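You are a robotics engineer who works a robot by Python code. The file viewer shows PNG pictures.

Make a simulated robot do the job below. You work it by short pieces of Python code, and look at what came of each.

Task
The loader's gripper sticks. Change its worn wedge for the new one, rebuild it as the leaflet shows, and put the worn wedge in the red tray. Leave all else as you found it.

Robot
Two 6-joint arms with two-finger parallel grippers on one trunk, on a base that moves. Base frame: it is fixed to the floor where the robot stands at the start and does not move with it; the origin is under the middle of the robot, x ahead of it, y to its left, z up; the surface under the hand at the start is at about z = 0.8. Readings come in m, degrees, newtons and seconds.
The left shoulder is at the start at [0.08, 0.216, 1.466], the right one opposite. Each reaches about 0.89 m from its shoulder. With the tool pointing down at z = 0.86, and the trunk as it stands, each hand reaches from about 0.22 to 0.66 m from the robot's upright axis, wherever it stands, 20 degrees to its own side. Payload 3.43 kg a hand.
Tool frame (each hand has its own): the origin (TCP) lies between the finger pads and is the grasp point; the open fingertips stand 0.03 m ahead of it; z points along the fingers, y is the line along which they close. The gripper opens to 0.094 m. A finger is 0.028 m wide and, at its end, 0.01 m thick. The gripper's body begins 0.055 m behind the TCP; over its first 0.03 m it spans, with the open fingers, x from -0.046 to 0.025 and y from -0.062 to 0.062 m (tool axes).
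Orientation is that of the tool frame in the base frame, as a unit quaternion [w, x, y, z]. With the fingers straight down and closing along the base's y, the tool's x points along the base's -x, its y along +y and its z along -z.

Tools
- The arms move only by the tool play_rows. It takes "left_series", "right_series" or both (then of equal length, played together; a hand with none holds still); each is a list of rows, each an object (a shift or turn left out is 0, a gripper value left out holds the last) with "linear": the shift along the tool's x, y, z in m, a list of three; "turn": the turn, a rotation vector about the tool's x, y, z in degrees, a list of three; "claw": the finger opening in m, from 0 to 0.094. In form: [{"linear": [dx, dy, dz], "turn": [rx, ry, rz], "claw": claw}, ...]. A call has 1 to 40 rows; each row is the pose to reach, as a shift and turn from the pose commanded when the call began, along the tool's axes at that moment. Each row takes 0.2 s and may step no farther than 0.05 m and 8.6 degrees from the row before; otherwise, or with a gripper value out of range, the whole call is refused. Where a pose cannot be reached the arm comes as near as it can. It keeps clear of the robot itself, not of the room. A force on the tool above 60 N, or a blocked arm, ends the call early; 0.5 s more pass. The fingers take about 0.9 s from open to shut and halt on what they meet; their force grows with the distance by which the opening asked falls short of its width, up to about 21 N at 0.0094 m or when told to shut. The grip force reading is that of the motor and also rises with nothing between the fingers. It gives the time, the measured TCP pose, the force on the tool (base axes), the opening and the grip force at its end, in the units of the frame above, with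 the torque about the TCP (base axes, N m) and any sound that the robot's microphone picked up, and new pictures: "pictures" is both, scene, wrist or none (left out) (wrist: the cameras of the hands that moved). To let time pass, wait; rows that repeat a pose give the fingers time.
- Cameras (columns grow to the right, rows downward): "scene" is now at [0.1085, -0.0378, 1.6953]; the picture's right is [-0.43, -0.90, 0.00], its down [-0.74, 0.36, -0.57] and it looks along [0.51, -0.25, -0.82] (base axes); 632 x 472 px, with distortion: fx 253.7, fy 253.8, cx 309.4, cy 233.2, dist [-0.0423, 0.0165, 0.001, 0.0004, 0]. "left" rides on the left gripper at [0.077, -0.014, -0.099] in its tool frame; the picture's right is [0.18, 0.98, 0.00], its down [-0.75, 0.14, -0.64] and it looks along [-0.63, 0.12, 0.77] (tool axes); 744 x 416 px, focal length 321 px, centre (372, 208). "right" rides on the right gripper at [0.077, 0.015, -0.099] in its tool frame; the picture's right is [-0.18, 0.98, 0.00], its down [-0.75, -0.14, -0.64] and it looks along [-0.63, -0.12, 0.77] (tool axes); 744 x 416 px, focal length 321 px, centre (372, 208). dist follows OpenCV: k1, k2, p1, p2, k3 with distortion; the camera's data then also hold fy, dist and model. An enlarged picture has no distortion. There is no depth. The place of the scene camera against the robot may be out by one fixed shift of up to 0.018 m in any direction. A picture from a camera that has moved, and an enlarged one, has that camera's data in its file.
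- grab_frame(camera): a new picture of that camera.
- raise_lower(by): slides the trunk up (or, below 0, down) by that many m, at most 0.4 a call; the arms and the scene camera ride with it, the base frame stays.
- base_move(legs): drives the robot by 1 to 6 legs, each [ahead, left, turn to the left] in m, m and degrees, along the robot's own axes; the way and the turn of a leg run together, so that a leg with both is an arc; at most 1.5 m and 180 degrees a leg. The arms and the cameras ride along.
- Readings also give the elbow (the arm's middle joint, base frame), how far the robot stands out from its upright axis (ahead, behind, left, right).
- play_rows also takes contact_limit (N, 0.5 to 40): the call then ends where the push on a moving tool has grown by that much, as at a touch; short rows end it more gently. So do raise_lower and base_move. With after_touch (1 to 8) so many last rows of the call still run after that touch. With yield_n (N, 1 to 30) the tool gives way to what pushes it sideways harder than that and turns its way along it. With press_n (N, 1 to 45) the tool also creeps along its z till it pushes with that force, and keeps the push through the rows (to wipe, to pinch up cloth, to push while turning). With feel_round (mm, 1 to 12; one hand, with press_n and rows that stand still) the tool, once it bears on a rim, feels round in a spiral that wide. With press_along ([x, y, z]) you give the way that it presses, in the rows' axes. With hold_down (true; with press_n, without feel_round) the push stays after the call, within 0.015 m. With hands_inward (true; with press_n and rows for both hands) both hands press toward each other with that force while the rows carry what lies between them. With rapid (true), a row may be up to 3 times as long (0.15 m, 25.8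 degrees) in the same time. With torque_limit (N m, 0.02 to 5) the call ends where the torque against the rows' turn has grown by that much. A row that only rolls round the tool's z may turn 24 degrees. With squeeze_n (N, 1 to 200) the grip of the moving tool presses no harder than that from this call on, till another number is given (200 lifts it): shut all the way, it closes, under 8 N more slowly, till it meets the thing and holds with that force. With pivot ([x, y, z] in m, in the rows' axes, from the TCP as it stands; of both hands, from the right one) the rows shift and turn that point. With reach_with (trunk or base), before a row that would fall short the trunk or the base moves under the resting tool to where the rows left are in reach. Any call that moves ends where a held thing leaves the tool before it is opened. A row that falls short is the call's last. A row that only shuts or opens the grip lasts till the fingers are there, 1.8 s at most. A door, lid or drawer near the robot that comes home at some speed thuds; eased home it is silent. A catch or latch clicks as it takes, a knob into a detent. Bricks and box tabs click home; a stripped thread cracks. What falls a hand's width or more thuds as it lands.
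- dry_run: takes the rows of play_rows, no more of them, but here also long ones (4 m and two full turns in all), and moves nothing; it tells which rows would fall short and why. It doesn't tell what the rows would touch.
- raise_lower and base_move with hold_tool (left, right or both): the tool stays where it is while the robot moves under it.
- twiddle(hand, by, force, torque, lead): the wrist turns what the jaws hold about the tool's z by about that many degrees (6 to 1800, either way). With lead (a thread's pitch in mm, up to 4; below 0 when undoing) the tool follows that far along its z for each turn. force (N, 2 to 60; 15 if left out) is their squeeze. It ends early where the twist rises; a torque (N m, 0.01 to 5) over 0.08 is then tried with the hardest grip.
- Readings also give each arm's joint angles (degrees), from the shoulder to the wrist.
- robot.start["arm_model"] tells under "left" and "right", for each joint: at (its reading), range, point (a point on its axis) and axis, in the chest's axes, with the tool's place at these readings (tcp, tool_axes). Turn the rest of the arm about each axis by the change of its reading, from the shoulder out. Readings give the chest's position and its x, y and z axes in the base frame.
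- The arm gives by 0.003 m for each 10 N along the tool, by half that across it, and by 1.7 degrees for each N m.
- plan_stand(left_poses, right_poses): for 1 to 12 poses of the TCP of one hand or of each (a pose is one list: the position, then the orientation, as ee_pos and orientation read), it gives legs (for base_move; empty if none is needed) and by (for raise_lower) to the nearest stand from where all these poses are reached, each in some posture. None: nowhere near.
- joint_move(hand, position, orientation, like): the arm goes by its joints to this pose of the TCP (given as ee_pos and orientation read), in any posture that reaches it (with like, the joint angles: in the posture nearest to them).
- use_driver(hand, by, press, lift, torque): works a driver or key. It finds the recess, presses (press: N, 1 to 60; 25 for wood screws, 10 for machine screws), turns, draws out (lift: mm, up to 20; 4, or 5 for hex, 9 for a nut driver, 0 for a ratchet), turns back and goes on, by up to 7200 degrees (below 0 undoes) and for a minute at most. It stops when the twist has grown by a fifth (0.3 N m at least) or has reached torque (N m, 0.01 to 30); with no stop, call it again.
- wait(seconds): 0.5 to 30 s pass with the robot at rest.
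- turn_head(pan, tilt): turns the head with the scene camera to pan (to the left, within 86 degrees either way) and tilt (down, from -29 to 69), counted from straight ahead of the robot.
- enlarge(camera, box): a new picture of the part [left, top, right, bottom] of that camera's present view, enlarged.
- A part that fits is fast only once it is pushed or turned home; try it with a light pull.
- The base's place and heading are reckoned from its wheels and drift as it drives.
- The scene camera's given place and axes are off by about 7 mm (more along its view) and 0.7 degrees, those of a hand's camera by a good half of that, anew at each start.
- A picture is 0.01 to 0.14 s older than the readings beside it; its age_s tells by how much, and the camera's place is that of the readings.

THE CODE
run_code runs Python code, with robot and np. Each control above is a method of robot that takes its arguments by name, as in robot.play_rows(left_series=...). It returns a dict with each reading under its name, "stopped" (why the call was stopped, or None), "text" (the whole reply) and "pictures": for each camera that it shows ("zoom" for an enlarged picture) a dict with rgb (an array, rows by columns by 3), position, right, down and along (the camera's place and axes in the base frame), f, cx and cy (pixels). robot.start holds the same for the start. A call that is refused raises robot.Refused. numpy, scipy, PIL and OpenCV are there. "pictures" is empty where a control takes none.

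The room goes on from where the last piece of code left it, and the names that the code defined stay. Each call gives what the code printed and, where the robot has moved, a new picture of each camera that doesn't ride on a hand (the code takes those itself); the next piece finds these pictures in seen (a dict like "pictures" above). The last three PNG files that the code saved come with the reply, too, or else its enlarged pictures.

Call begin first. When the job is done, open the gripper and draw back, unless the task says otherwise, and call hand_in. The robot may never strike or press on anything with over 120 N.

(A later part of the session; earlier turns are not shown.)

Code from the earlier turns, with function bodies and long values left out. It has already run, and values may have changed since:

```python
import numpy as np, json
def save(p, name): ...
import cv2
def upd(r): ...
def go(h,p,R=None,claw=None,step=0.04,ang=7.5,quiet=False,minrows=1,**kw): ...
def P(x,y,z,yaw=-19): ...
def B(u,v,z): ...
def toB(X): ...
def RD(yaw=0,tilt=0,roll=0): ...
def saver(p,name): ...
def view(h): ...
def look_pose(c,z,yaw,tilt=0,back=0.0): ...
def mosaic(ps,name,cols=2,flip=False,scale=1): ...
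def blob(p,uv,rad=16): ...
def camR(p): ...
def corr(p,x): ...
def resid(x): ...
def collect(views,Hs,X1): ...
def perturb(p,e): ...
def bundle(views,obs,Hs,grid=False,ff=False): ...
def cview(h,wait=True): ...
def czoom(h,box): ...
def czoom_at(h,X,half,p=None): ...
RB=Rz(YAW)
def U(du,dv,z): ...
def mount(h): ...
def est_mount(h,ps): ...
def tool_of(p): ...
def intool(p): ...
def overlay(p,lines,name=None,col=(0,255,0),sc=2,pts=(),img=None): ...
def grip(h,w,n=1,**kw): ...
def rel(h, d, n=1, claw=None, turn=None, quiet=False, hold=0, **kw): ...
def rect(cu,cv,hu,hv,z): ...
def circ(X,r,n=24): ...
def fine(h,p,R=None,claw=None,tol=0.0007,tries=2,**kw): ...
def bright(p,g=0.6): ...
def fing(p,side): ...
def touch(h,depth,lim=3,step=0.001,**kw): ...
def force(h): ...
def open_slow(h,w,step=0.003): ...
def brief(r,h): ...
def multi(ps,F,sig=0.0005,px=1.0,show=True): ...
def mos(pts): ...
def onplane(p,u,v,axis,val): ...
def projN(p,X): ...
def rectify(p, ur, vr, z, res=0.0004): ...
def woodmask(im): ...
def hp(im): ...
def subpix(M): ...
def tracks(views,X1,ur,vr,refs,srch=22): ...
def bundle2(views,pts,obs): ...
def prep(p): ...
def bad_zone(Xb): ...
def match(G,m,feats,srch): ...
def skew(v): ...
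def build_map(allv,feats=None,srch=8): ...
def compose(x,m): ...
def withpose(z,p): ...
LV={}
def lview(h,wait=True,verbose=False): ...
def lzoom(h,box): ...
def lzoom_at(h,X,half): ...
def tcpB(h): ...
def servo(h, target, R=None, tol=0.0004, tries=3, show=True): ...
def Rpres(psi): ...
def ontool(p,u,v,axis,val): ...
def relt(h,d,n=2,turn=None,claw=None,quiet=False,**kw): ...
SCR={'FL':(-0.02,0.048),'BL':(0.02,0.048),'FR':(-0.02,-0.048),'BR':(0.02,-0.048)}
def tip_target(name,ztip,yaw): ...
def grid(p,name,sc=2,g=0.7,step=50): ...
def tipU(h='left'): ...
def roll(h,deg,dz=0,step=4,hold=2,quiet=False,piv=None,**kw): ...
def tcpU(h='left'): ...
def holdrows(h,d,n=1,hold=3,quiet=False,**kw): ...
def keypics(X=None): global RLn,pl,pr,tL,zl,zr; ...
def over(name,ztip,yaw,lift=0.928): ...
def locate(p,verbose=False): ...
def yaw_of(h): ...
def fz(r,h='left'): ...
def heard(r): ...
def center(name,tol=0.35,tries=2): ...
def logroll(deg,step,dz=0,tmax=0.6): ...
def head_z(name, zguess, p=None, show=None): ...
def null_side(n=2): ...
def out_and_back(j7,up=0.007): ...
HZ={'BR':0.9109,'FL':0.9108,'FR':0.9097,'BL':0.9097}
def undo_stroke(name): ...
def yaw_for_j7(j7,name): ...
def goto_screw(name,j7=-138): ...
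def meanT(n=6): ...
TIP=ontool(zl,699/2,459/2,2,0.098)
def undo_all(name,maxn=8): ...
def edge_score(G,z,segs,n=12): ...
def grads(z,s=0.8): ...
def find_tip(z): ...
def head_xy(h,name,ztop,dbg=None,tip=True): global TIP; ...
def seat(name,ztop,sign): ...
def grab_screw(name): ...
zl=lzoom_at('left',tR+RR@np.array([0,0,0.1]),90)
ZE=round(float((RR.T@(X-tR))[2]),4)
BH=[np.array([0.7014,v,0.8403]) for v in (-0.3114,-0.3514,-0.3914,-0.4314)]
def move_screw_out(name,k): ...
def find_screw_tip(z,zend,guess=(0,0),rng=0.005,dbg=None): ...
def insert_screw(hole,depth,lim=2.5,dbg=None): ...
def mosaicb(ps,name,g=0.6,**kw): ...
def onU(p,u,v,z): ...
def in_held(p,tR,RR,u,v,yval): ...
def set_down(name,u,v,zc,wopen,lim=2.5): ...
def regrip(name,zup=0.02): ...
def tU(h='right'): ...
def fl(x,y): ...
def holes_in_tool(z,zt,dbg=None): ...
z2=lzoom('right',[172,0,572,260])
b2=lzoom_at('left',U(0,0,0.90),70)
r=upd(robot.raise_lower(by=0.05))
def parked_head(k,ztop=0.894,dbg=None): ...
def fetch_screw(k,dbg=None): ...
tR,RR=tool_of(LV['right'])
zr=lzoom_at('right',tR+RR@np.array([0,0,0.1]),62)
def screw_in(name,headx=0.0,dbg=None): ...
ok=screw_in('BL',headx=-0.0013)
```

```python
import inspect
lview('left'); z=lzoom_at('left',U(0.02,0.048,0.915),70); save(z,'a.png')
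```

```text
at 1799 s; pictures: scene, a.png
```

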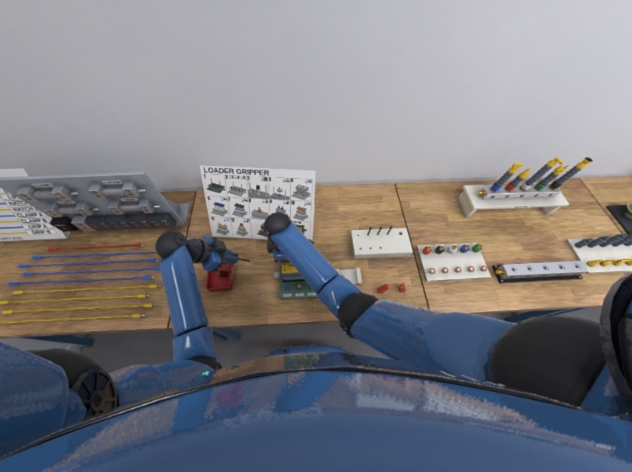

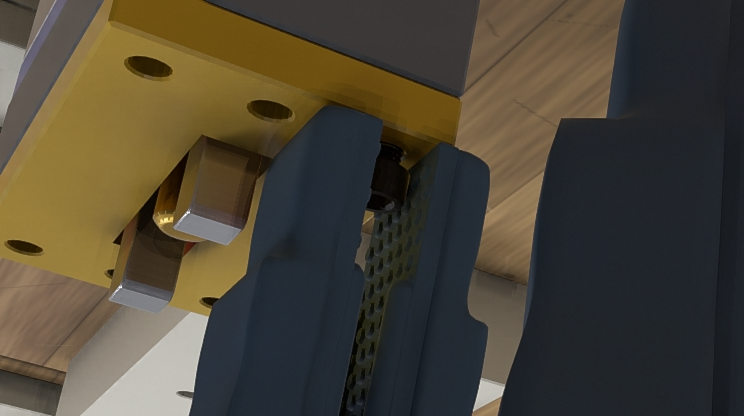

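```python
open_slow('right',0.018); rel('right',[0,0,0.03],n=3)
lview('left'); z1=lzoom_at('left',U(0.02,0.048,0.915),70)
lview('right'); z2=lzoom_at('right',U(0.02,0.048,0.912),62)
mosaicb([z1,z2],'a.png',cols=1)
def parked_head(k,ztop=0.894,dbg=None):
    X0=B(BH[k][0],BH[k][1],ztop); lview('right'); z=lzoom_at('right',X0,62)
    g=np.asarray(z['rgb']).astype('f4'); dark=np.where((g[...,0]<105)&(np.abs(g[...,2]-g[...,0])<20),1.,-1.)
    base=np.array([X for zz in (-0.0004,-0.006) for X in circ(X0+[0,0,zz],0.005,32)])
    def sc(d):
        m=np.zeros(dark.shape,'uint8'); cv2.fillConvexPoly(m,cv2.convexHull(((projN(z,base+RB@np.array([d[0],d[1],0])/1000)-0.5)*16).astype('int32')),1,shift=4); return (dark*m).sum()/m.sum()
    b=max((sc((a,b)),a,b) for a in np.arange(-6,6.1,0.5) for b in np.arange(-6,6.1,0.5))
    b=max((sc((a,c)),a,c) for a in b[1]+np.arange(-.4,.41,.1) for c in b[2]+np.arange(-.4,.41,.1))
    if dbg: overlay(z,[circ(X0+RB@np.array([b[1],b[2],0])/1000,0.005)],dbg)
    return np.array(b[1:])/1000,round(b[0],2)
```

```text
right t 1799.9 B [0.5817, -0.0185, 0.9359] ypr [90.0, 0.1, -0.1] F [1.2, -0.4, -0.4] T [-0.02, -0.02, 0.0] w 0.0176 gf 0.1 
right t 1801.0 B [0.5819, -0.0198, 0.9645] ypr [90.0, 0.1, -0.1] F [0.2, 1.1, 0.2] T [0.01, 0.01, -0.03] w 0.0176 gf 0.2 
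at 1802 s; pictures: scene, a.png
```

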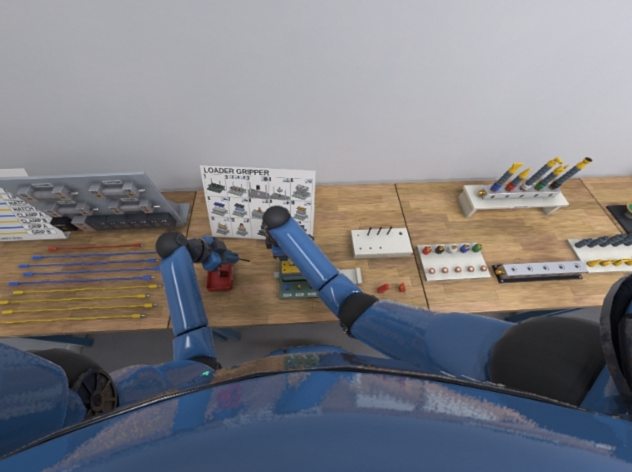

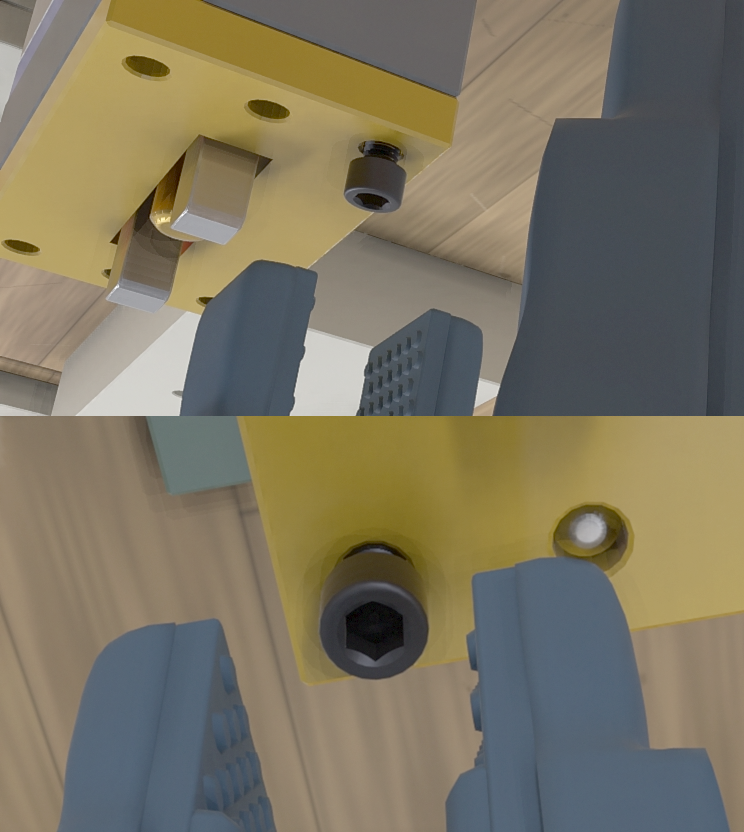

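```python
go('right',B(0.60,-0.10,1.0),RD(90),step=0.025,quiet=True)
go('right',B(0.63,-0.22,1.0),RD(90),step=0.025,quiet=True)
fetch_screw(1,'a.png')
lview('right'); z=lzoom('right',[272,0,472,160]); save(z,'b.png')
```

```text
head lean [-0.1  1. ] 0.92
right servo at [ 0.7007 -0.3503  0.9147] err mm [ 0.69 -0.1   0.6 ] turn [0.15 0.04 0.17] k 3 n 42
right t 1815.0 B [0.7007, -0.3497, 0.9142] ypr [89.9, 0.2, -0.0] F [0.1, 0.1, -0.1] T [0.02, 0.07, 0.01] w 0.0089 gf 20.6 
right servo at [ 0.7009 -0.3521  0.916 ] err mm [0.52 0.36 0.49] turn [-0.3   0.02  0.21] k 2 n 45
right t 1821.0 B [0.7022, -0.3523, 0.9633] ypr [89.8, -0.3, -0.0] F [-0.5, -0.3, -0.2] T [0.02, 0.01, 0.04] w 0.0088 gf 21.3
at 1822 s; pictures: scene, a.png, b.png
```

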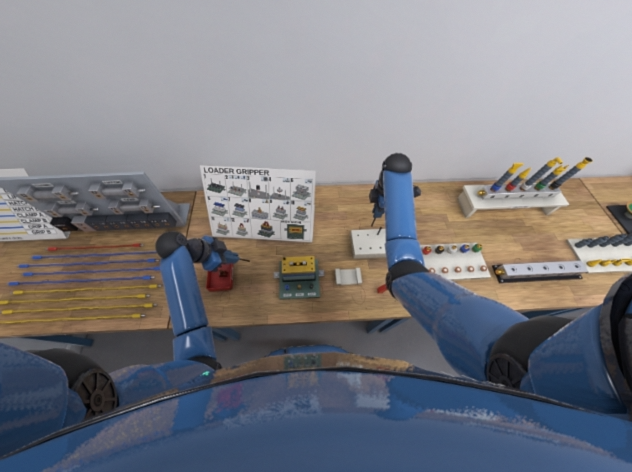

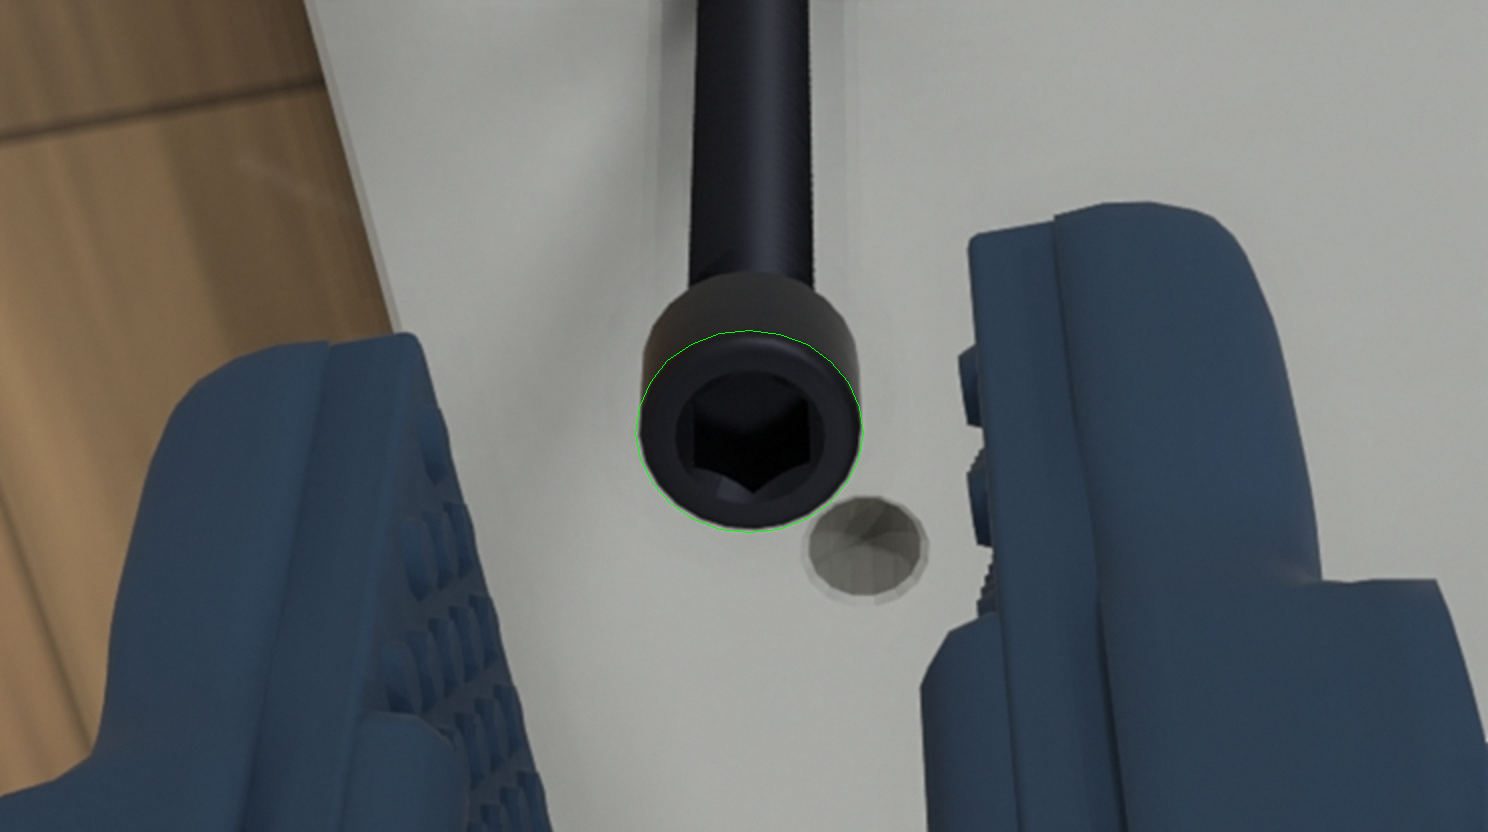

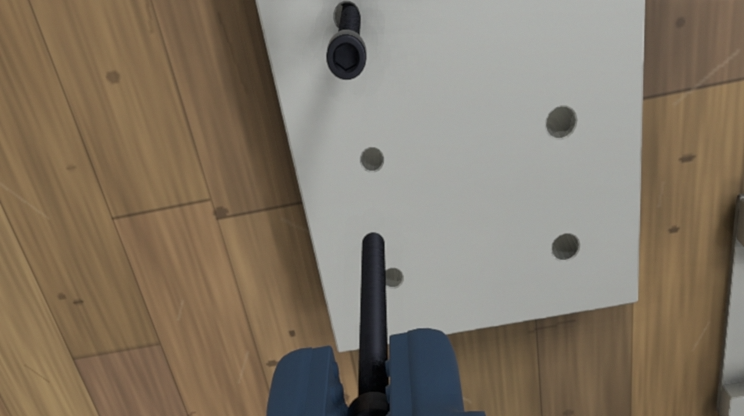

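```python
go('right',B(0.62,-0.22,1.04),RD(90),step=0.025,quiet=True)
go('right',U(*SCR['FL'],1.04),RD(90),step=0.025)
ok=screw_in('FL',dbg='a.png'); print(ok)
lview('left'); z1=lzoom_at('left',U(-0.02,0.048,0.915),70); save(bright(z1,0.6) if isinstance(bright(z1,0.6),dict) else {'rgb':bright(z1,0.6)},'b.png')
```

```text
right t 1826.8 B [0.541, -0.0197, 1.0397] ypr [90.2, 0.0, 0.0] F [0.7, -0.4, 0.1] T [0.02, -0.0, -0.03] w 0.0088 gf 21.7 
tip [ -0.3  -0.7 109.5] 0.92
right servo at [ 0.5408 -0.0187  1.0186] err mm [-0.19 -0.07 -0.36] turn [0. 0. 0.] k 1 n 34
right t 1832.4 B [0.5418, -0.0178, 1.009] ypr [89.8, 0.2, -0.0] F [-0.2, 0.6, -0.5] T [-0.06, -0.0, 0.01] w 0.0088 gf 20.8 
  z [ -21.2   48.  1009. ] F [ 0.1  0.3 -0.4] 
  z [-19.7  48.1 986. ] F [-0.6  0.2  0. ] 
  z [-19.9  48.4 964.5] F [-0.6  0.1  0.4] 
  z [-20.4  47.6 942.2] F [-0.6  0.2 -0.2] 
right t 1845.4 B [0.5413, -0.0186, 0.9329] ypr [89.8, 0.2, -0.0] F [0.1, 0.5, 0.6] T [-0.03, -0.01, -0.01] w 0.0088 gf 20.7 STOP stopped in row 7 (right hand): the force on the tool changed by as much as was asked; the commanded pose now l
rests at [-19.7  47.7 934.2]
True
at 1846 s; pictures: scene, a.png, b.png
```

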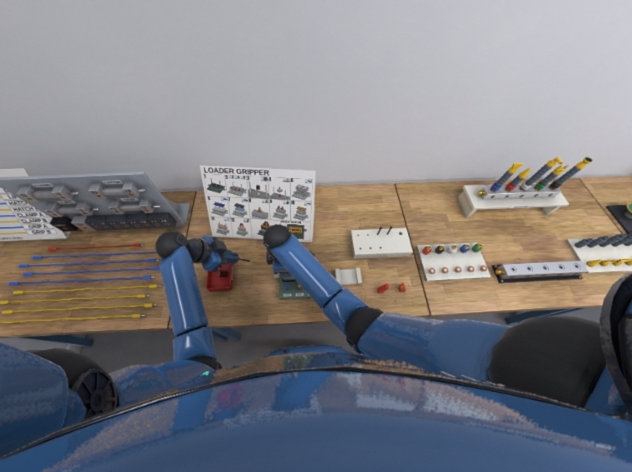

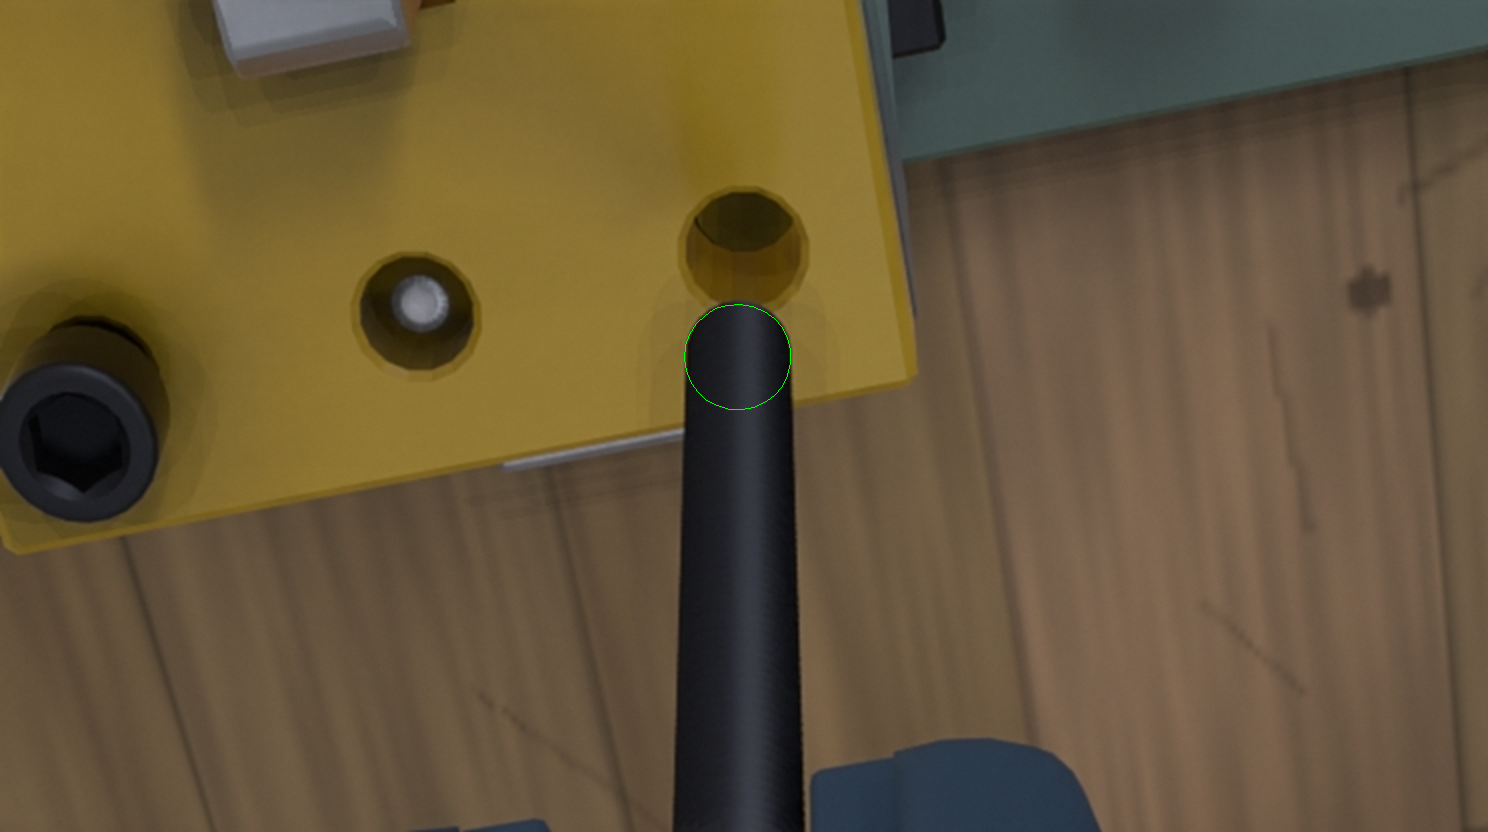

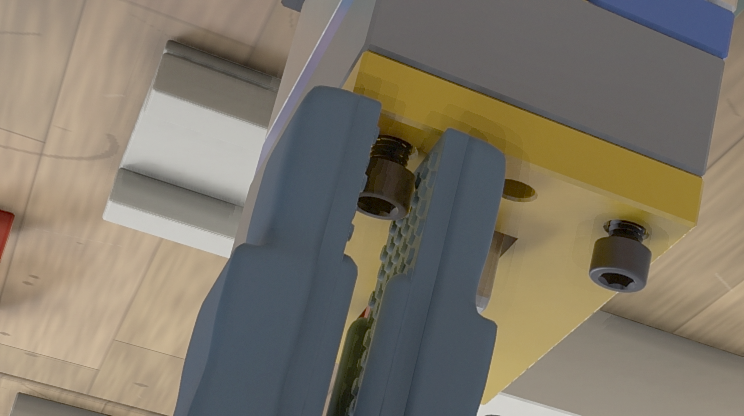

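```python
open_slow('right',0.018); rel('right',[0,0,0.03],n=3)
lview('left'); z1=lzoom_at('left',U(0.0,0.048,0.915),70)
go('right',B(0.58,-0.10,1.0),RD(90),step=0.025,quiet=True)
go('right',B(0.63,-0.22,1.0),RD(90),step=0.025,quiet=True)
fetch_screw(2,'a.png')
lview('right'); z=lzoom('right',[272,0,472,160]); mosaicb([z1,z],'b.png',cols=1)
```

```text
right t 1847.6 B [0.5415, -0.0184, 0.9329] ypr [89.8, 0.0, 0.0] F [-0.2, 0.1, 0.7] T [-0.0, 0.01, 0.02] w 0.0174 gf 0.0 
right t 1848.6 B [0.5408, -0.0168, 0.9646] ypr [89.8, 0.0, 0.0] F [0.2, -0.8, 0.0] T [0.01, 0.0, 0.01] w 0.0178 gf 0.0 
head lean [-0.7  1.5] 0.93
right servo at [ 0.7005 -0.3897  0.9154] err mm [ 0.6  -0.19 -0.05] turn [ 0.03  0.22 -0.11] k 3 n 51
right t 1862.0 B [0.7019, -0.389, 0.9142] ypr [90.0, 0.2, -0.3] F [0.0, -0.0, 0.1] T [-0.02, 0.0, -0.02] w 0.0087 gf 20.5 
right servo at [ 0.7017 -0.3923  0.9165] err mm [-0.31  0.59 -0.04] turn [ 0.1  -0.33 -0.1 ] k 2 n 54
right t 1868.2 B [0.7024, -0.392, 0.9646] ypr [89.9, -0.0, 0.3] F [-0.2, 1.2, -0.5] T [0.0, 0.0, 0.01] w 0.0087 gf 21.1
at 1870 s; pictures: scene, a.png, b.png
```

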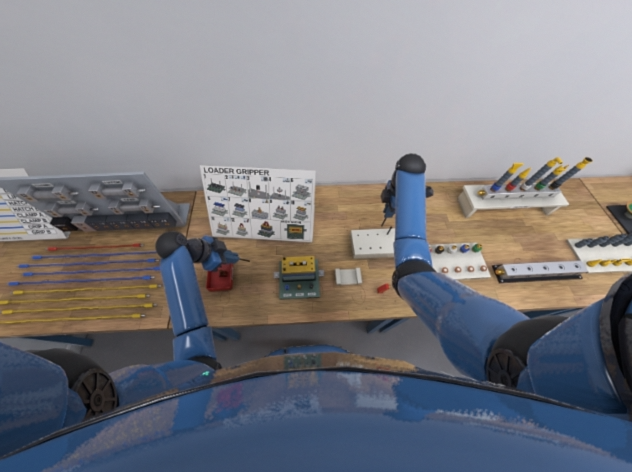

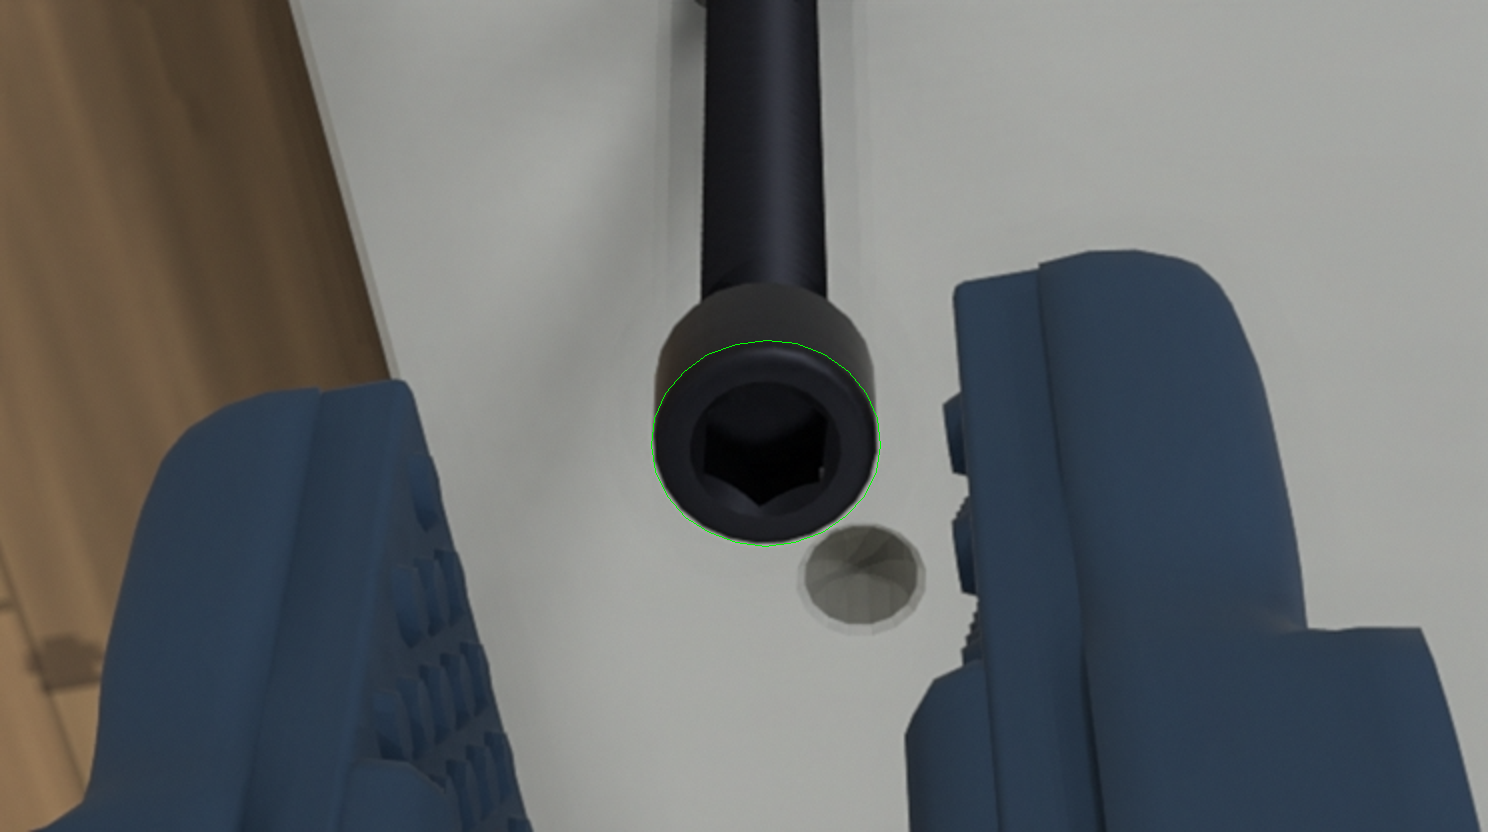

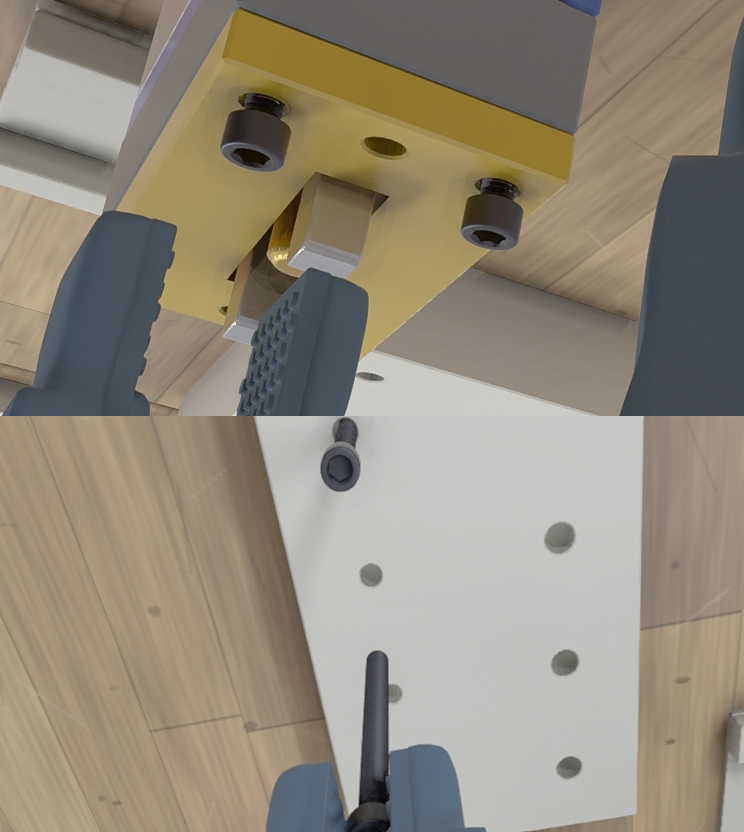

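```python
go('right',B(0.62,-0.22,1.04),RD(90),step=0.025,quiet=True)
go('right',U(*SCR['BR'],1.04),RD(90),step=0.025)
ok=screw_in('BR',dbg='a.png'); print(ok)
lview('right'); z1=lzoom('right',[272,60,472,200]); mosaicb([z1],'b.png',cols=1)
```

```text
right t 1873.5 B [0.5837, -0.1154, 1.0371] ypr [89.9, 0.1, 0.2] F [-0.3, -0.0, -0.2] T [0.0, 0.02, 0.01] w 0.0086 gf 21.3 
tip [ -0.9   0.2 109.5] 0.9
right servo at [ 0.5813 -0.1157  1.0186] err mm [-0.57  0.39 -0.44] turn [0. 0. 0.] k 4 n 33
right t 1882.6 B [0.5819, -0.1157, 1.0092] ypr [89.9, 0.2, -0.4] F [-1.3, 0.4, 0.5] T [-0.0, 0.03, -0.01] w 0.0086 gf 20.9 
  z [  19.7  -49.8 1008.8] F [-0.7  0.1  0.8] 
  z [ 19.3 -48.6 986.3] F [ 0.1 -1.4 -0.4] 
  z [ 20.7 -48.2 965.4] F [-0.1 -0.8 -0.2] 
  z [ 20.2 -47.4 943.1] F [ 0.4 -0.6 -0.4] 
right t 1895.7 B [0.5818, -0.1148, 0.9349] ypr [89.9, 0.1, -0.5] F [2.5, -0.9, 1.3] T [-0.01, -0.03, -0.02] w 0.0087 gf 20.9 STOP stopped in row 8 (right hand): the force on the tool changed by as much as was asked; the commanded pose now l
rests at [ 20.1 -48.4 934.4]
True
at 1897 s; pictures: scene, a.png, b.png
```

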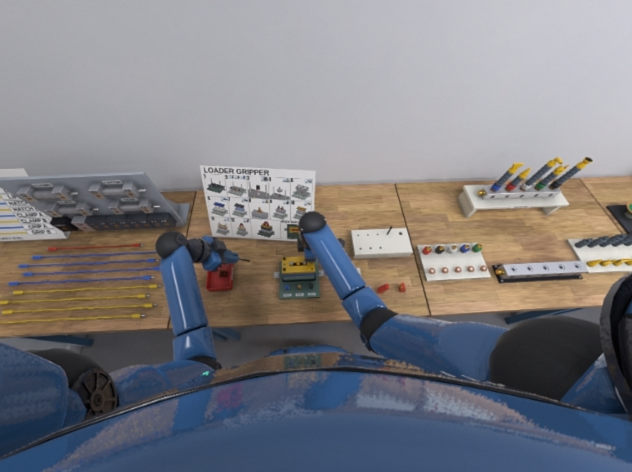

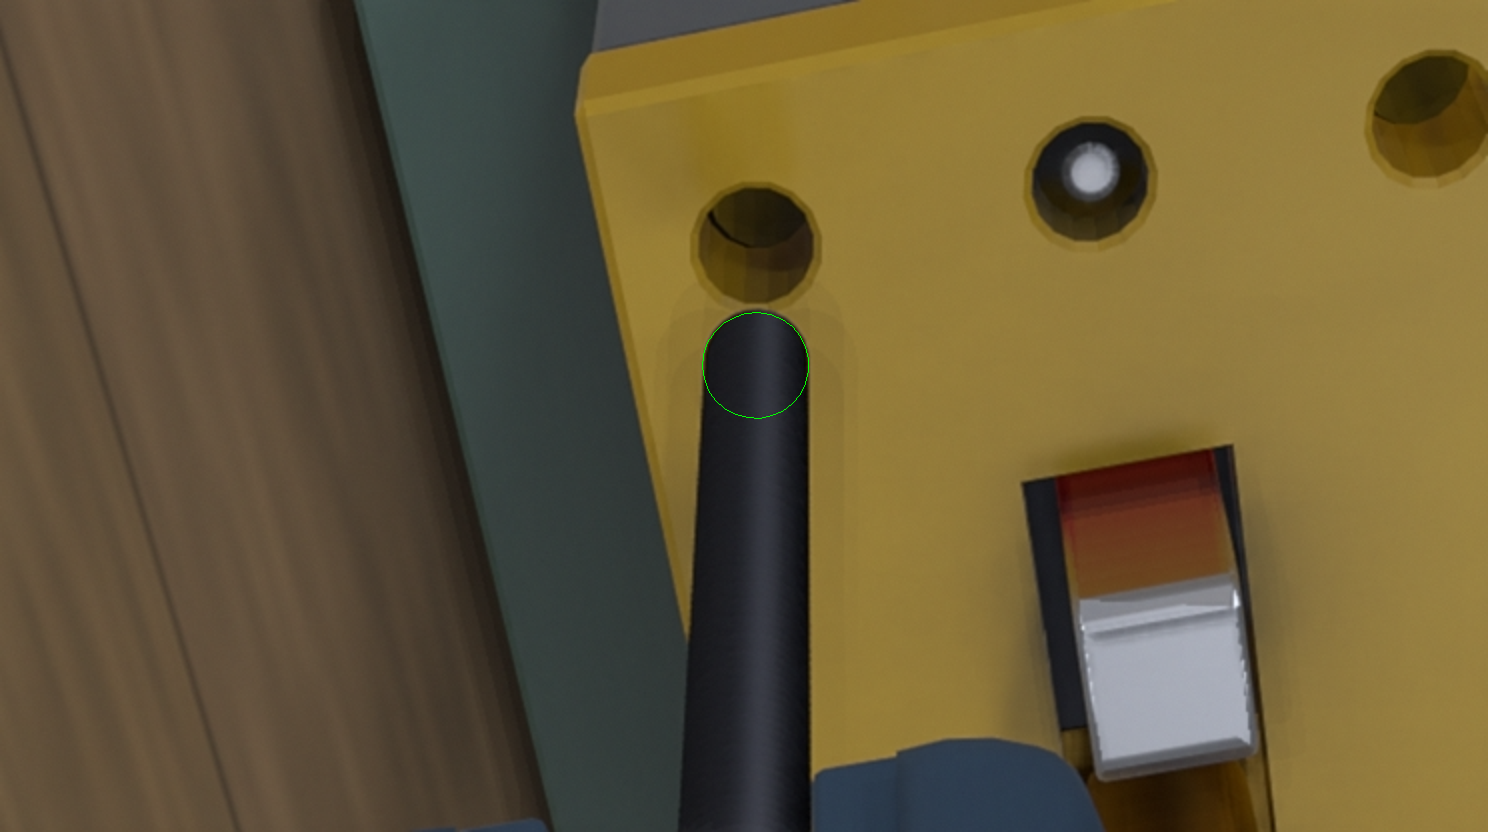

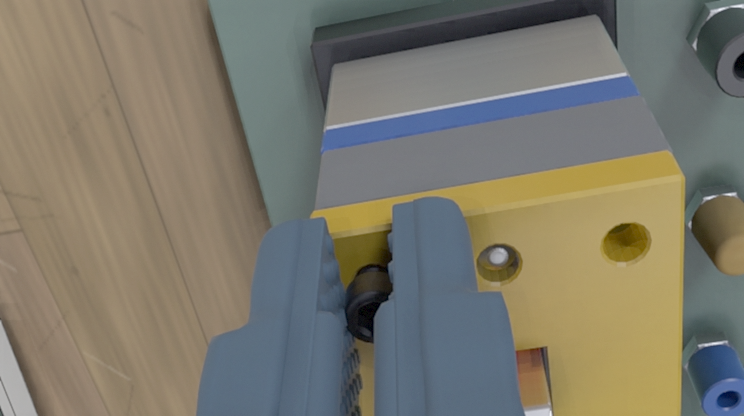

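```python
open_slow('right',0.018); rel('right',[0,0,0.03],n=3)
lview('right'); z1=lzoom('right',[272,30,472,170])
go('right',B(0.63,-0.22,1.0),RD(90),step=0.025,quiet=True)
fetch_screw(3,'a.png')
lview('right'); z=lzoom('right',[272,0,472,160]); mosaicb([z1,z],'b.png',cols=1)
```

```text
right t 1897.9 B [0.5797, -0.1142, 0.934] ypr [89.9, 0.2, -0.3] F [0.6, 0.0, 1.1] T [0.01, -0.02, 0.01] w 0.0178 gf 0.0 
right t 1898.9 B [0.5803, -0.1147, 0.964] ypr [89.9, 0.1, -0.3] F [0.6, 0.7, 0.3] T [-0.01, -0.03, -0.02] w 0.0178 gf 0.0 
head lean [-0.4 -0.1] 0.92
right servo at [ 0.7016 -0.4312  0.9157] err mm [-0.39 -0.29 -0.44] turn [-0.17  0.   -0.02] k 3 n 49
right t 1911.0 B [0.7027, -0.4323, 0.9162] ypr [89.9, 0.0, -0.3] F [-0.1, -0.1, 0.3] T [0.01, -0.01, -0.01] w 0.0091 gf 21.2 
right servo at [ 0.7013 -0.4313  0.9163] err mm [ 0.15 -0.36  0.17] turn [ 0.09 -0.17  0.04] k 2 n 50
right t 1916.9 B [0.7013, -0.4307, 0.9664] ypr [89.9, 0.1, 0.2] F [0.0, 0.2, 0.0] T [-0.01, -0.0, 0.02] w 0.009 gf 20.7
at 1918 s; pictures: scene, a.png, b.png
```

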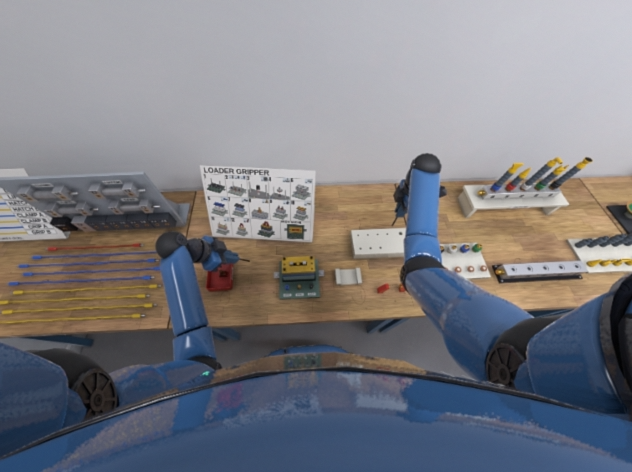

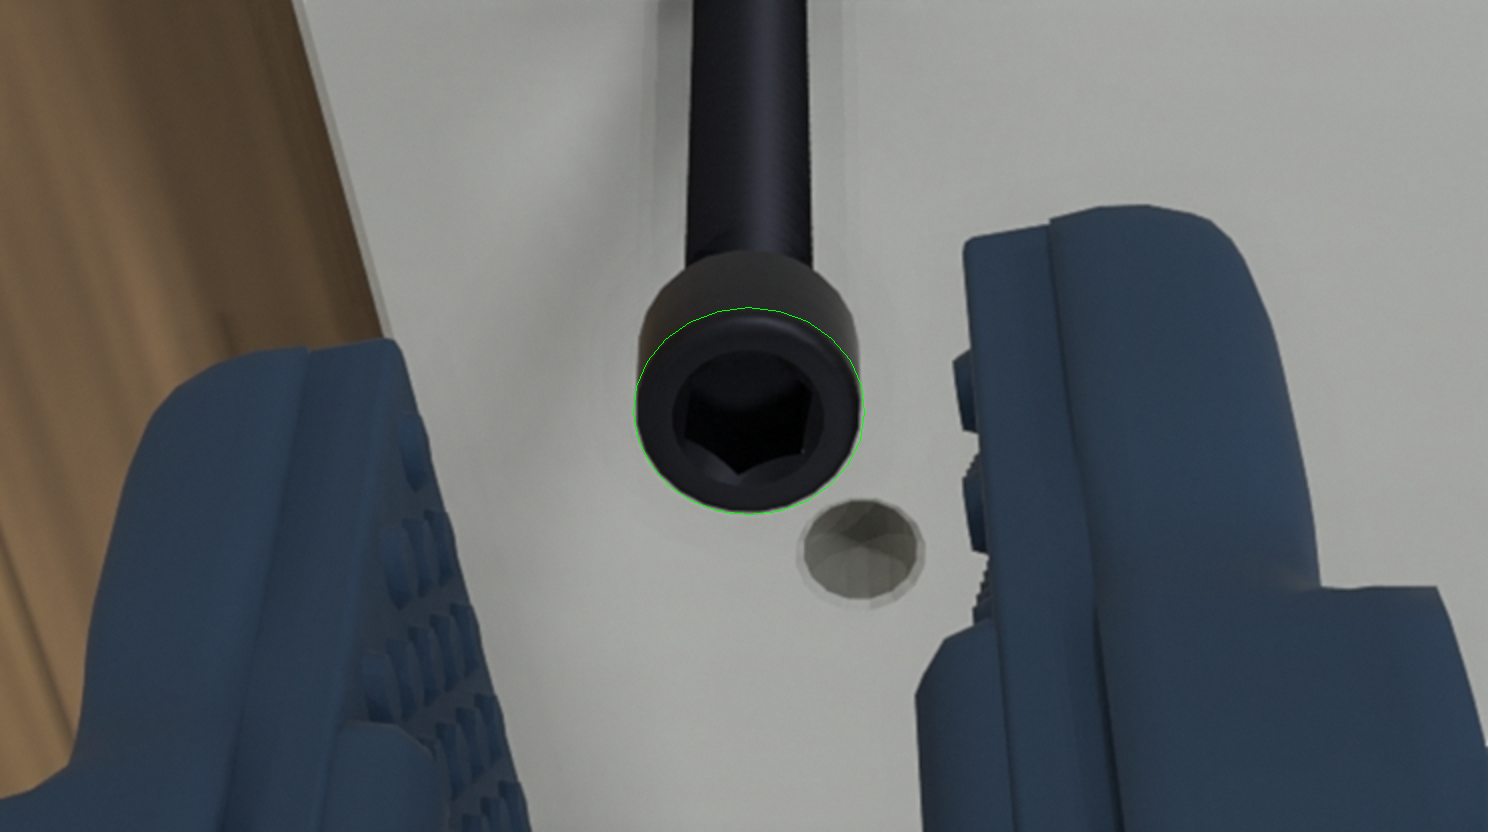

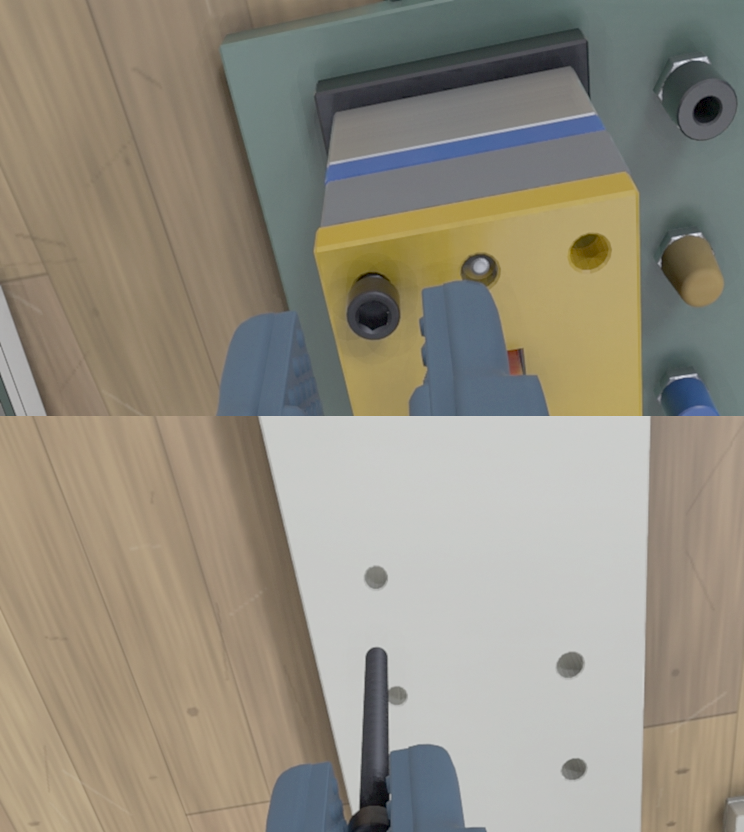

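```python
go('right',B(0.62,-0.24,1.04),RD(90),step=0.025,quiet=True)
go('right',U(*SCR['FR'],1.04),RD(90),step=0.025)
ok=screw_in('FR',dbg='a.png'); print(ok)
lview('right'); z1=lzoom('right',[272,60,472,200]); mosaicb([z1],'b.png',cols=1)
```

```text
right t 1922.4 B [0.544, -0.1142, 1.0383] ypr [89.8, 0.1, -0.1] F [-0.4, -0.1, -0.4] T [-0.03, 0.01, -0.01] w 0.009 gf 20.8 
tip [  0.    0.2 109.5] 0.89
right servo at [ 0.5409 -0.1146  1.0181] err mm [0.42 0.28 0.14] turn [0. 0. 0.] k 3 n 36
right t 1930.8 B [0.5414, -0.1121, 1.008] ypr [89.9, 0.1, -0.2] F [-0.3, -0.4, 1.0] T [0.01, 0.0, -0.01] w 0.009 gf 21.1 
  z [ -19.8  -47.1 1008.4] F [-0.8  0.1 -0.7] 
  z [-19.9 -48.1 986.8] F [ 0.5  0.8 -0.4] 
  z [-20.7 -47.5 964.6] F [ 0.5 -0.1 -1. ] 
  z [-19.8 -48.5 942. ] F [ 0.7  0.2 -0.7] 
right t 1943.5 B [0.541, -0.1139, 0.9345] ypr [89.9, 0.0, -0.3] F [0.0, -0.6, 1.0] T [-0.03, -0.02, -0.04] w 0.009 gf 21.3 STOP stopped in row 7 (right hand): the force on the tool changed by as much as was asked; the commanded pose now l
rests at [-20.3 -48.2 934.9]
True
at 1945 s; pictures: scene, a.png, b.png
```

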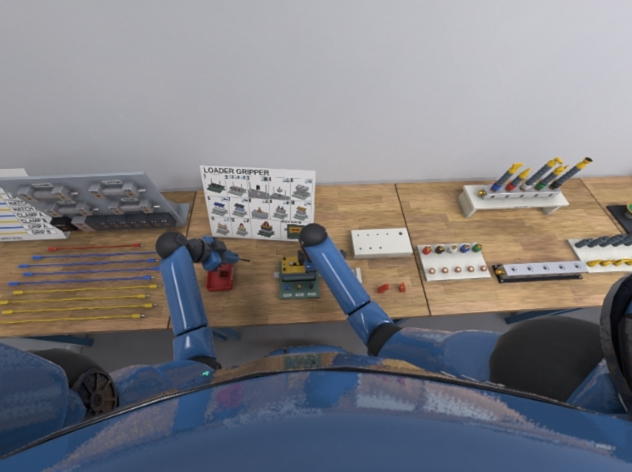

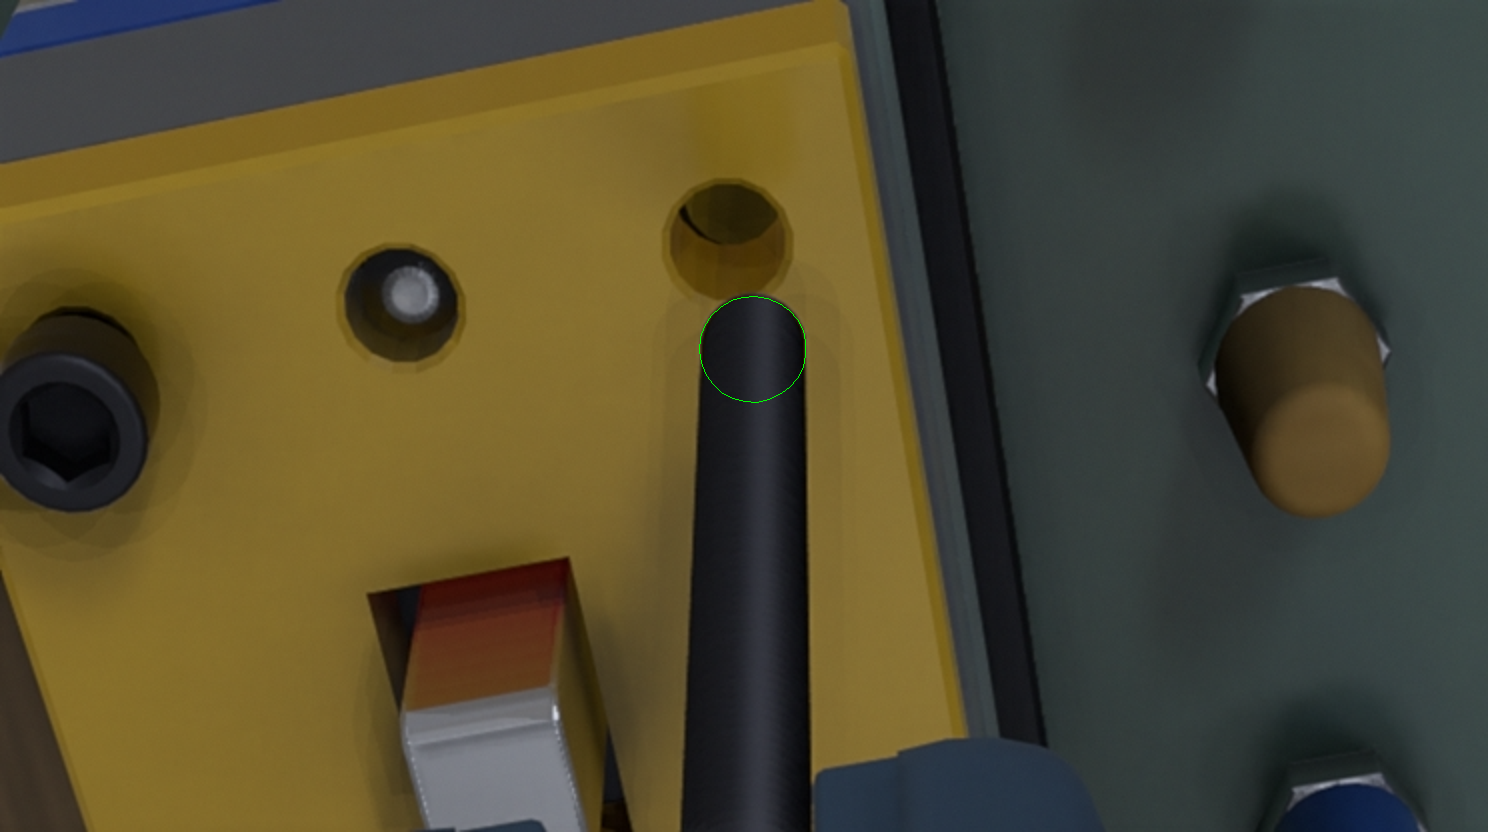

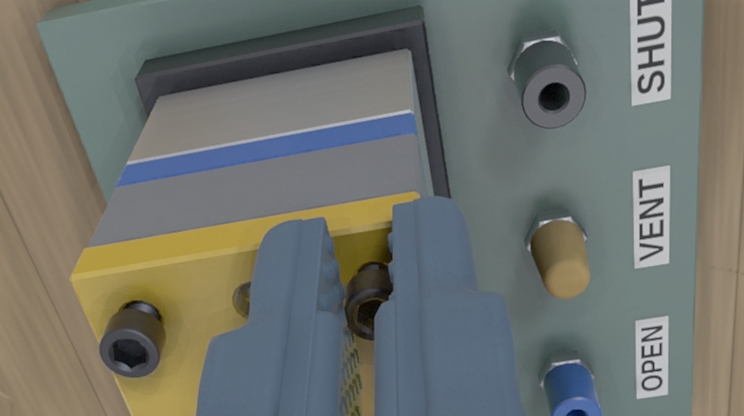

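```python
open_slow('right',0.018); rel('right',[0,0,0.035],n=3)
go('right',B(0.51,-0.22,0.99),RD(90),step=0.025)
r=robot.enlarge(camera='scene',box=[195,160,325,250]); save(r['pictures']['zoom'],'a.png')
import os; print([f for f in os.listdir('.') if f.endswith('.png')][:100])
```

```text
right t 1946.0 B [0.5408, -0.1141, 0.9357] ypr [90.2, 0.2, -0.0] F [0.8, -0.2, 0.2] T [-0.03, -0.01, 0.01] w 0.0178 gf 0.1 
right t 1946.9 B [0.5411, -0.1146, 0.9696] ypr [90.2, 0.2, -0.0] F [-1.3, -0.0, -0.2] T [-0.0, -0.02, -0.01] w 0.0178 gf 0.1 
right t 1948.5 B [0.5093, -0.2203, 0.9906] ypr [90.2, 0.2, -0.0] F [0.4, 0.3, 0.1] T [0.02, -0.02, 0.04] w 0.0178 gf 0.1 
['r.png', 'a.png', 'c.png', 'l.png', 'b.png']
at 1948 s; pictures: scene, a.png
```

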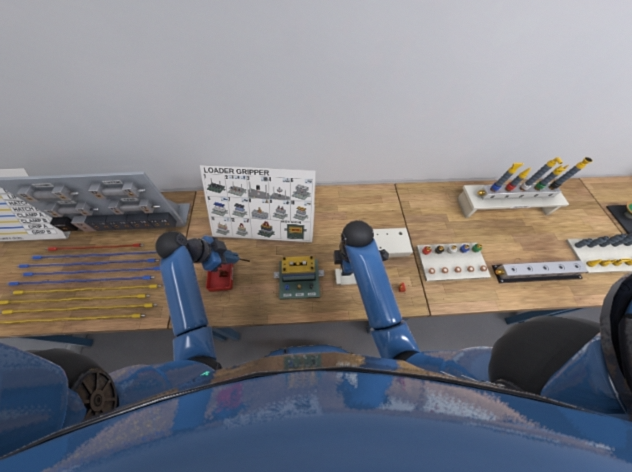

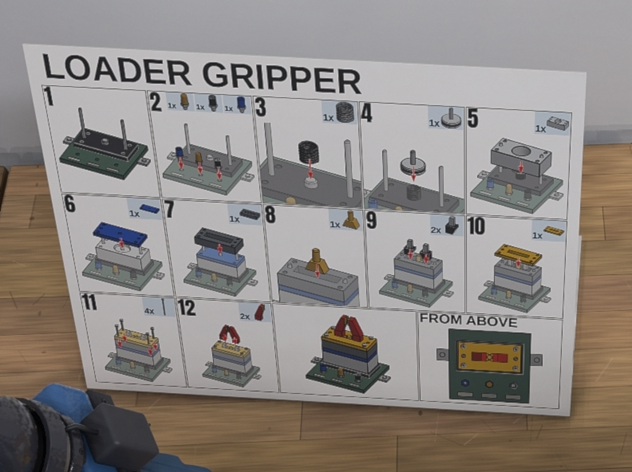

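```python
go('right',B(0.48,-0.21,0.985),RD(-15),quiet=True)
go('right',B(0.47,-0.20,0.98),RD(-120),claw=0.09,quiet=True)
go('right',B(0.47,-0.20,0.945),Rpres(60),step=0.02,ang=5)
for n in SCR: print(n,head_z(n,0.9138))
lview('right',False); z=lzoom_at('right',U(0,0,0.91),110); mosaicb([z],'a.png',cols=1)
```

```text
right t 1958.9 B [0.4704, -0.2002, 0.9452] ypr [-16.6, 89.7, 103.6] F [-1.1, 0.0, -0.6] T [-0.02, -0.02, 0.02] w 0.0902 gf 0.0 
FL (np.float64(913.1), np.float64(-0.3), np.float64(0.79))
BL (np.float64(913.4), np.float64(-0.6), np.float64(0.85))
FR (np.float64(913.2), np.float64(-0.3), np.float64(0.82))
BR (np.float64(913.3), np.float64(-0.0), np.float64(0.77))
at 1959 s; pictures: scene, a.png
```

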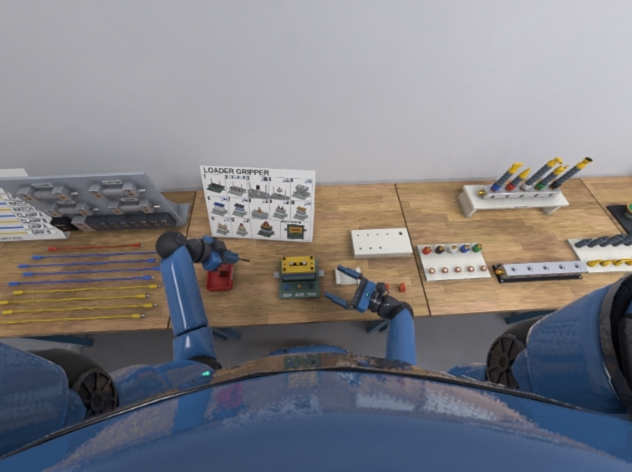

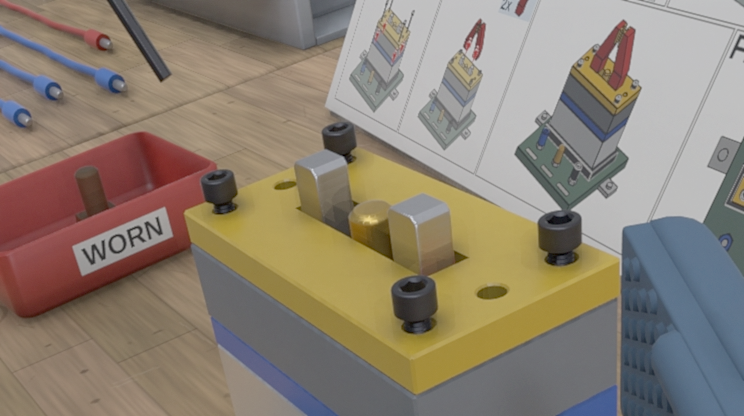

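```python
for n in SCR: HZ[n]=0.9135
go('left',B(0.56,0.15,1.025),RD(-65),step=0.02,ang=5)
print(yaw_of('left'))
go('left',B(0.541,0.06,1.025),RD(-65),step=0.02,ang=5)
goto_screw('FL',160)
print(yaw_of('left'),tipU())
c,tp=head_xy('left','FL',HZ['FL'],dbg='a.png'); print(c,tp,TIP)
keypics(); mosaicb([zl,zr],'b.png',cols=1)
```

```text
left t 1960.4 B [0.5601, 0.1517, 1.0277] ypr [-65.3, -0.2, -0.2] F [0.5, -0.4, -0.6] T [0.04, 0.03, 0.01] w 0.0046 gf 21.3 
-68.1
left t 1962.0 B [0.5423, 0.0612, 1.0231] ypr [-64.6, -0.0, 0.2] F [0.9, -0.1, 0.0] T [0.02, 0.02, 0.01] w 0.0046 gf 20.8 
left servo at [ 0.5412 -0.0183  1.0145] err mm [ 0.08  0.33 -0.01] turn [0. 0. 0.] k 2 n 54
160.9 [-19.9  47.8 916.6]
[-19.9  48. ] [-19.70706016  47.45109407 916.53700594] [0.00072112 0.0003     0.098     ]
at 1973 s; pictures: scene, a.png, b.png
```

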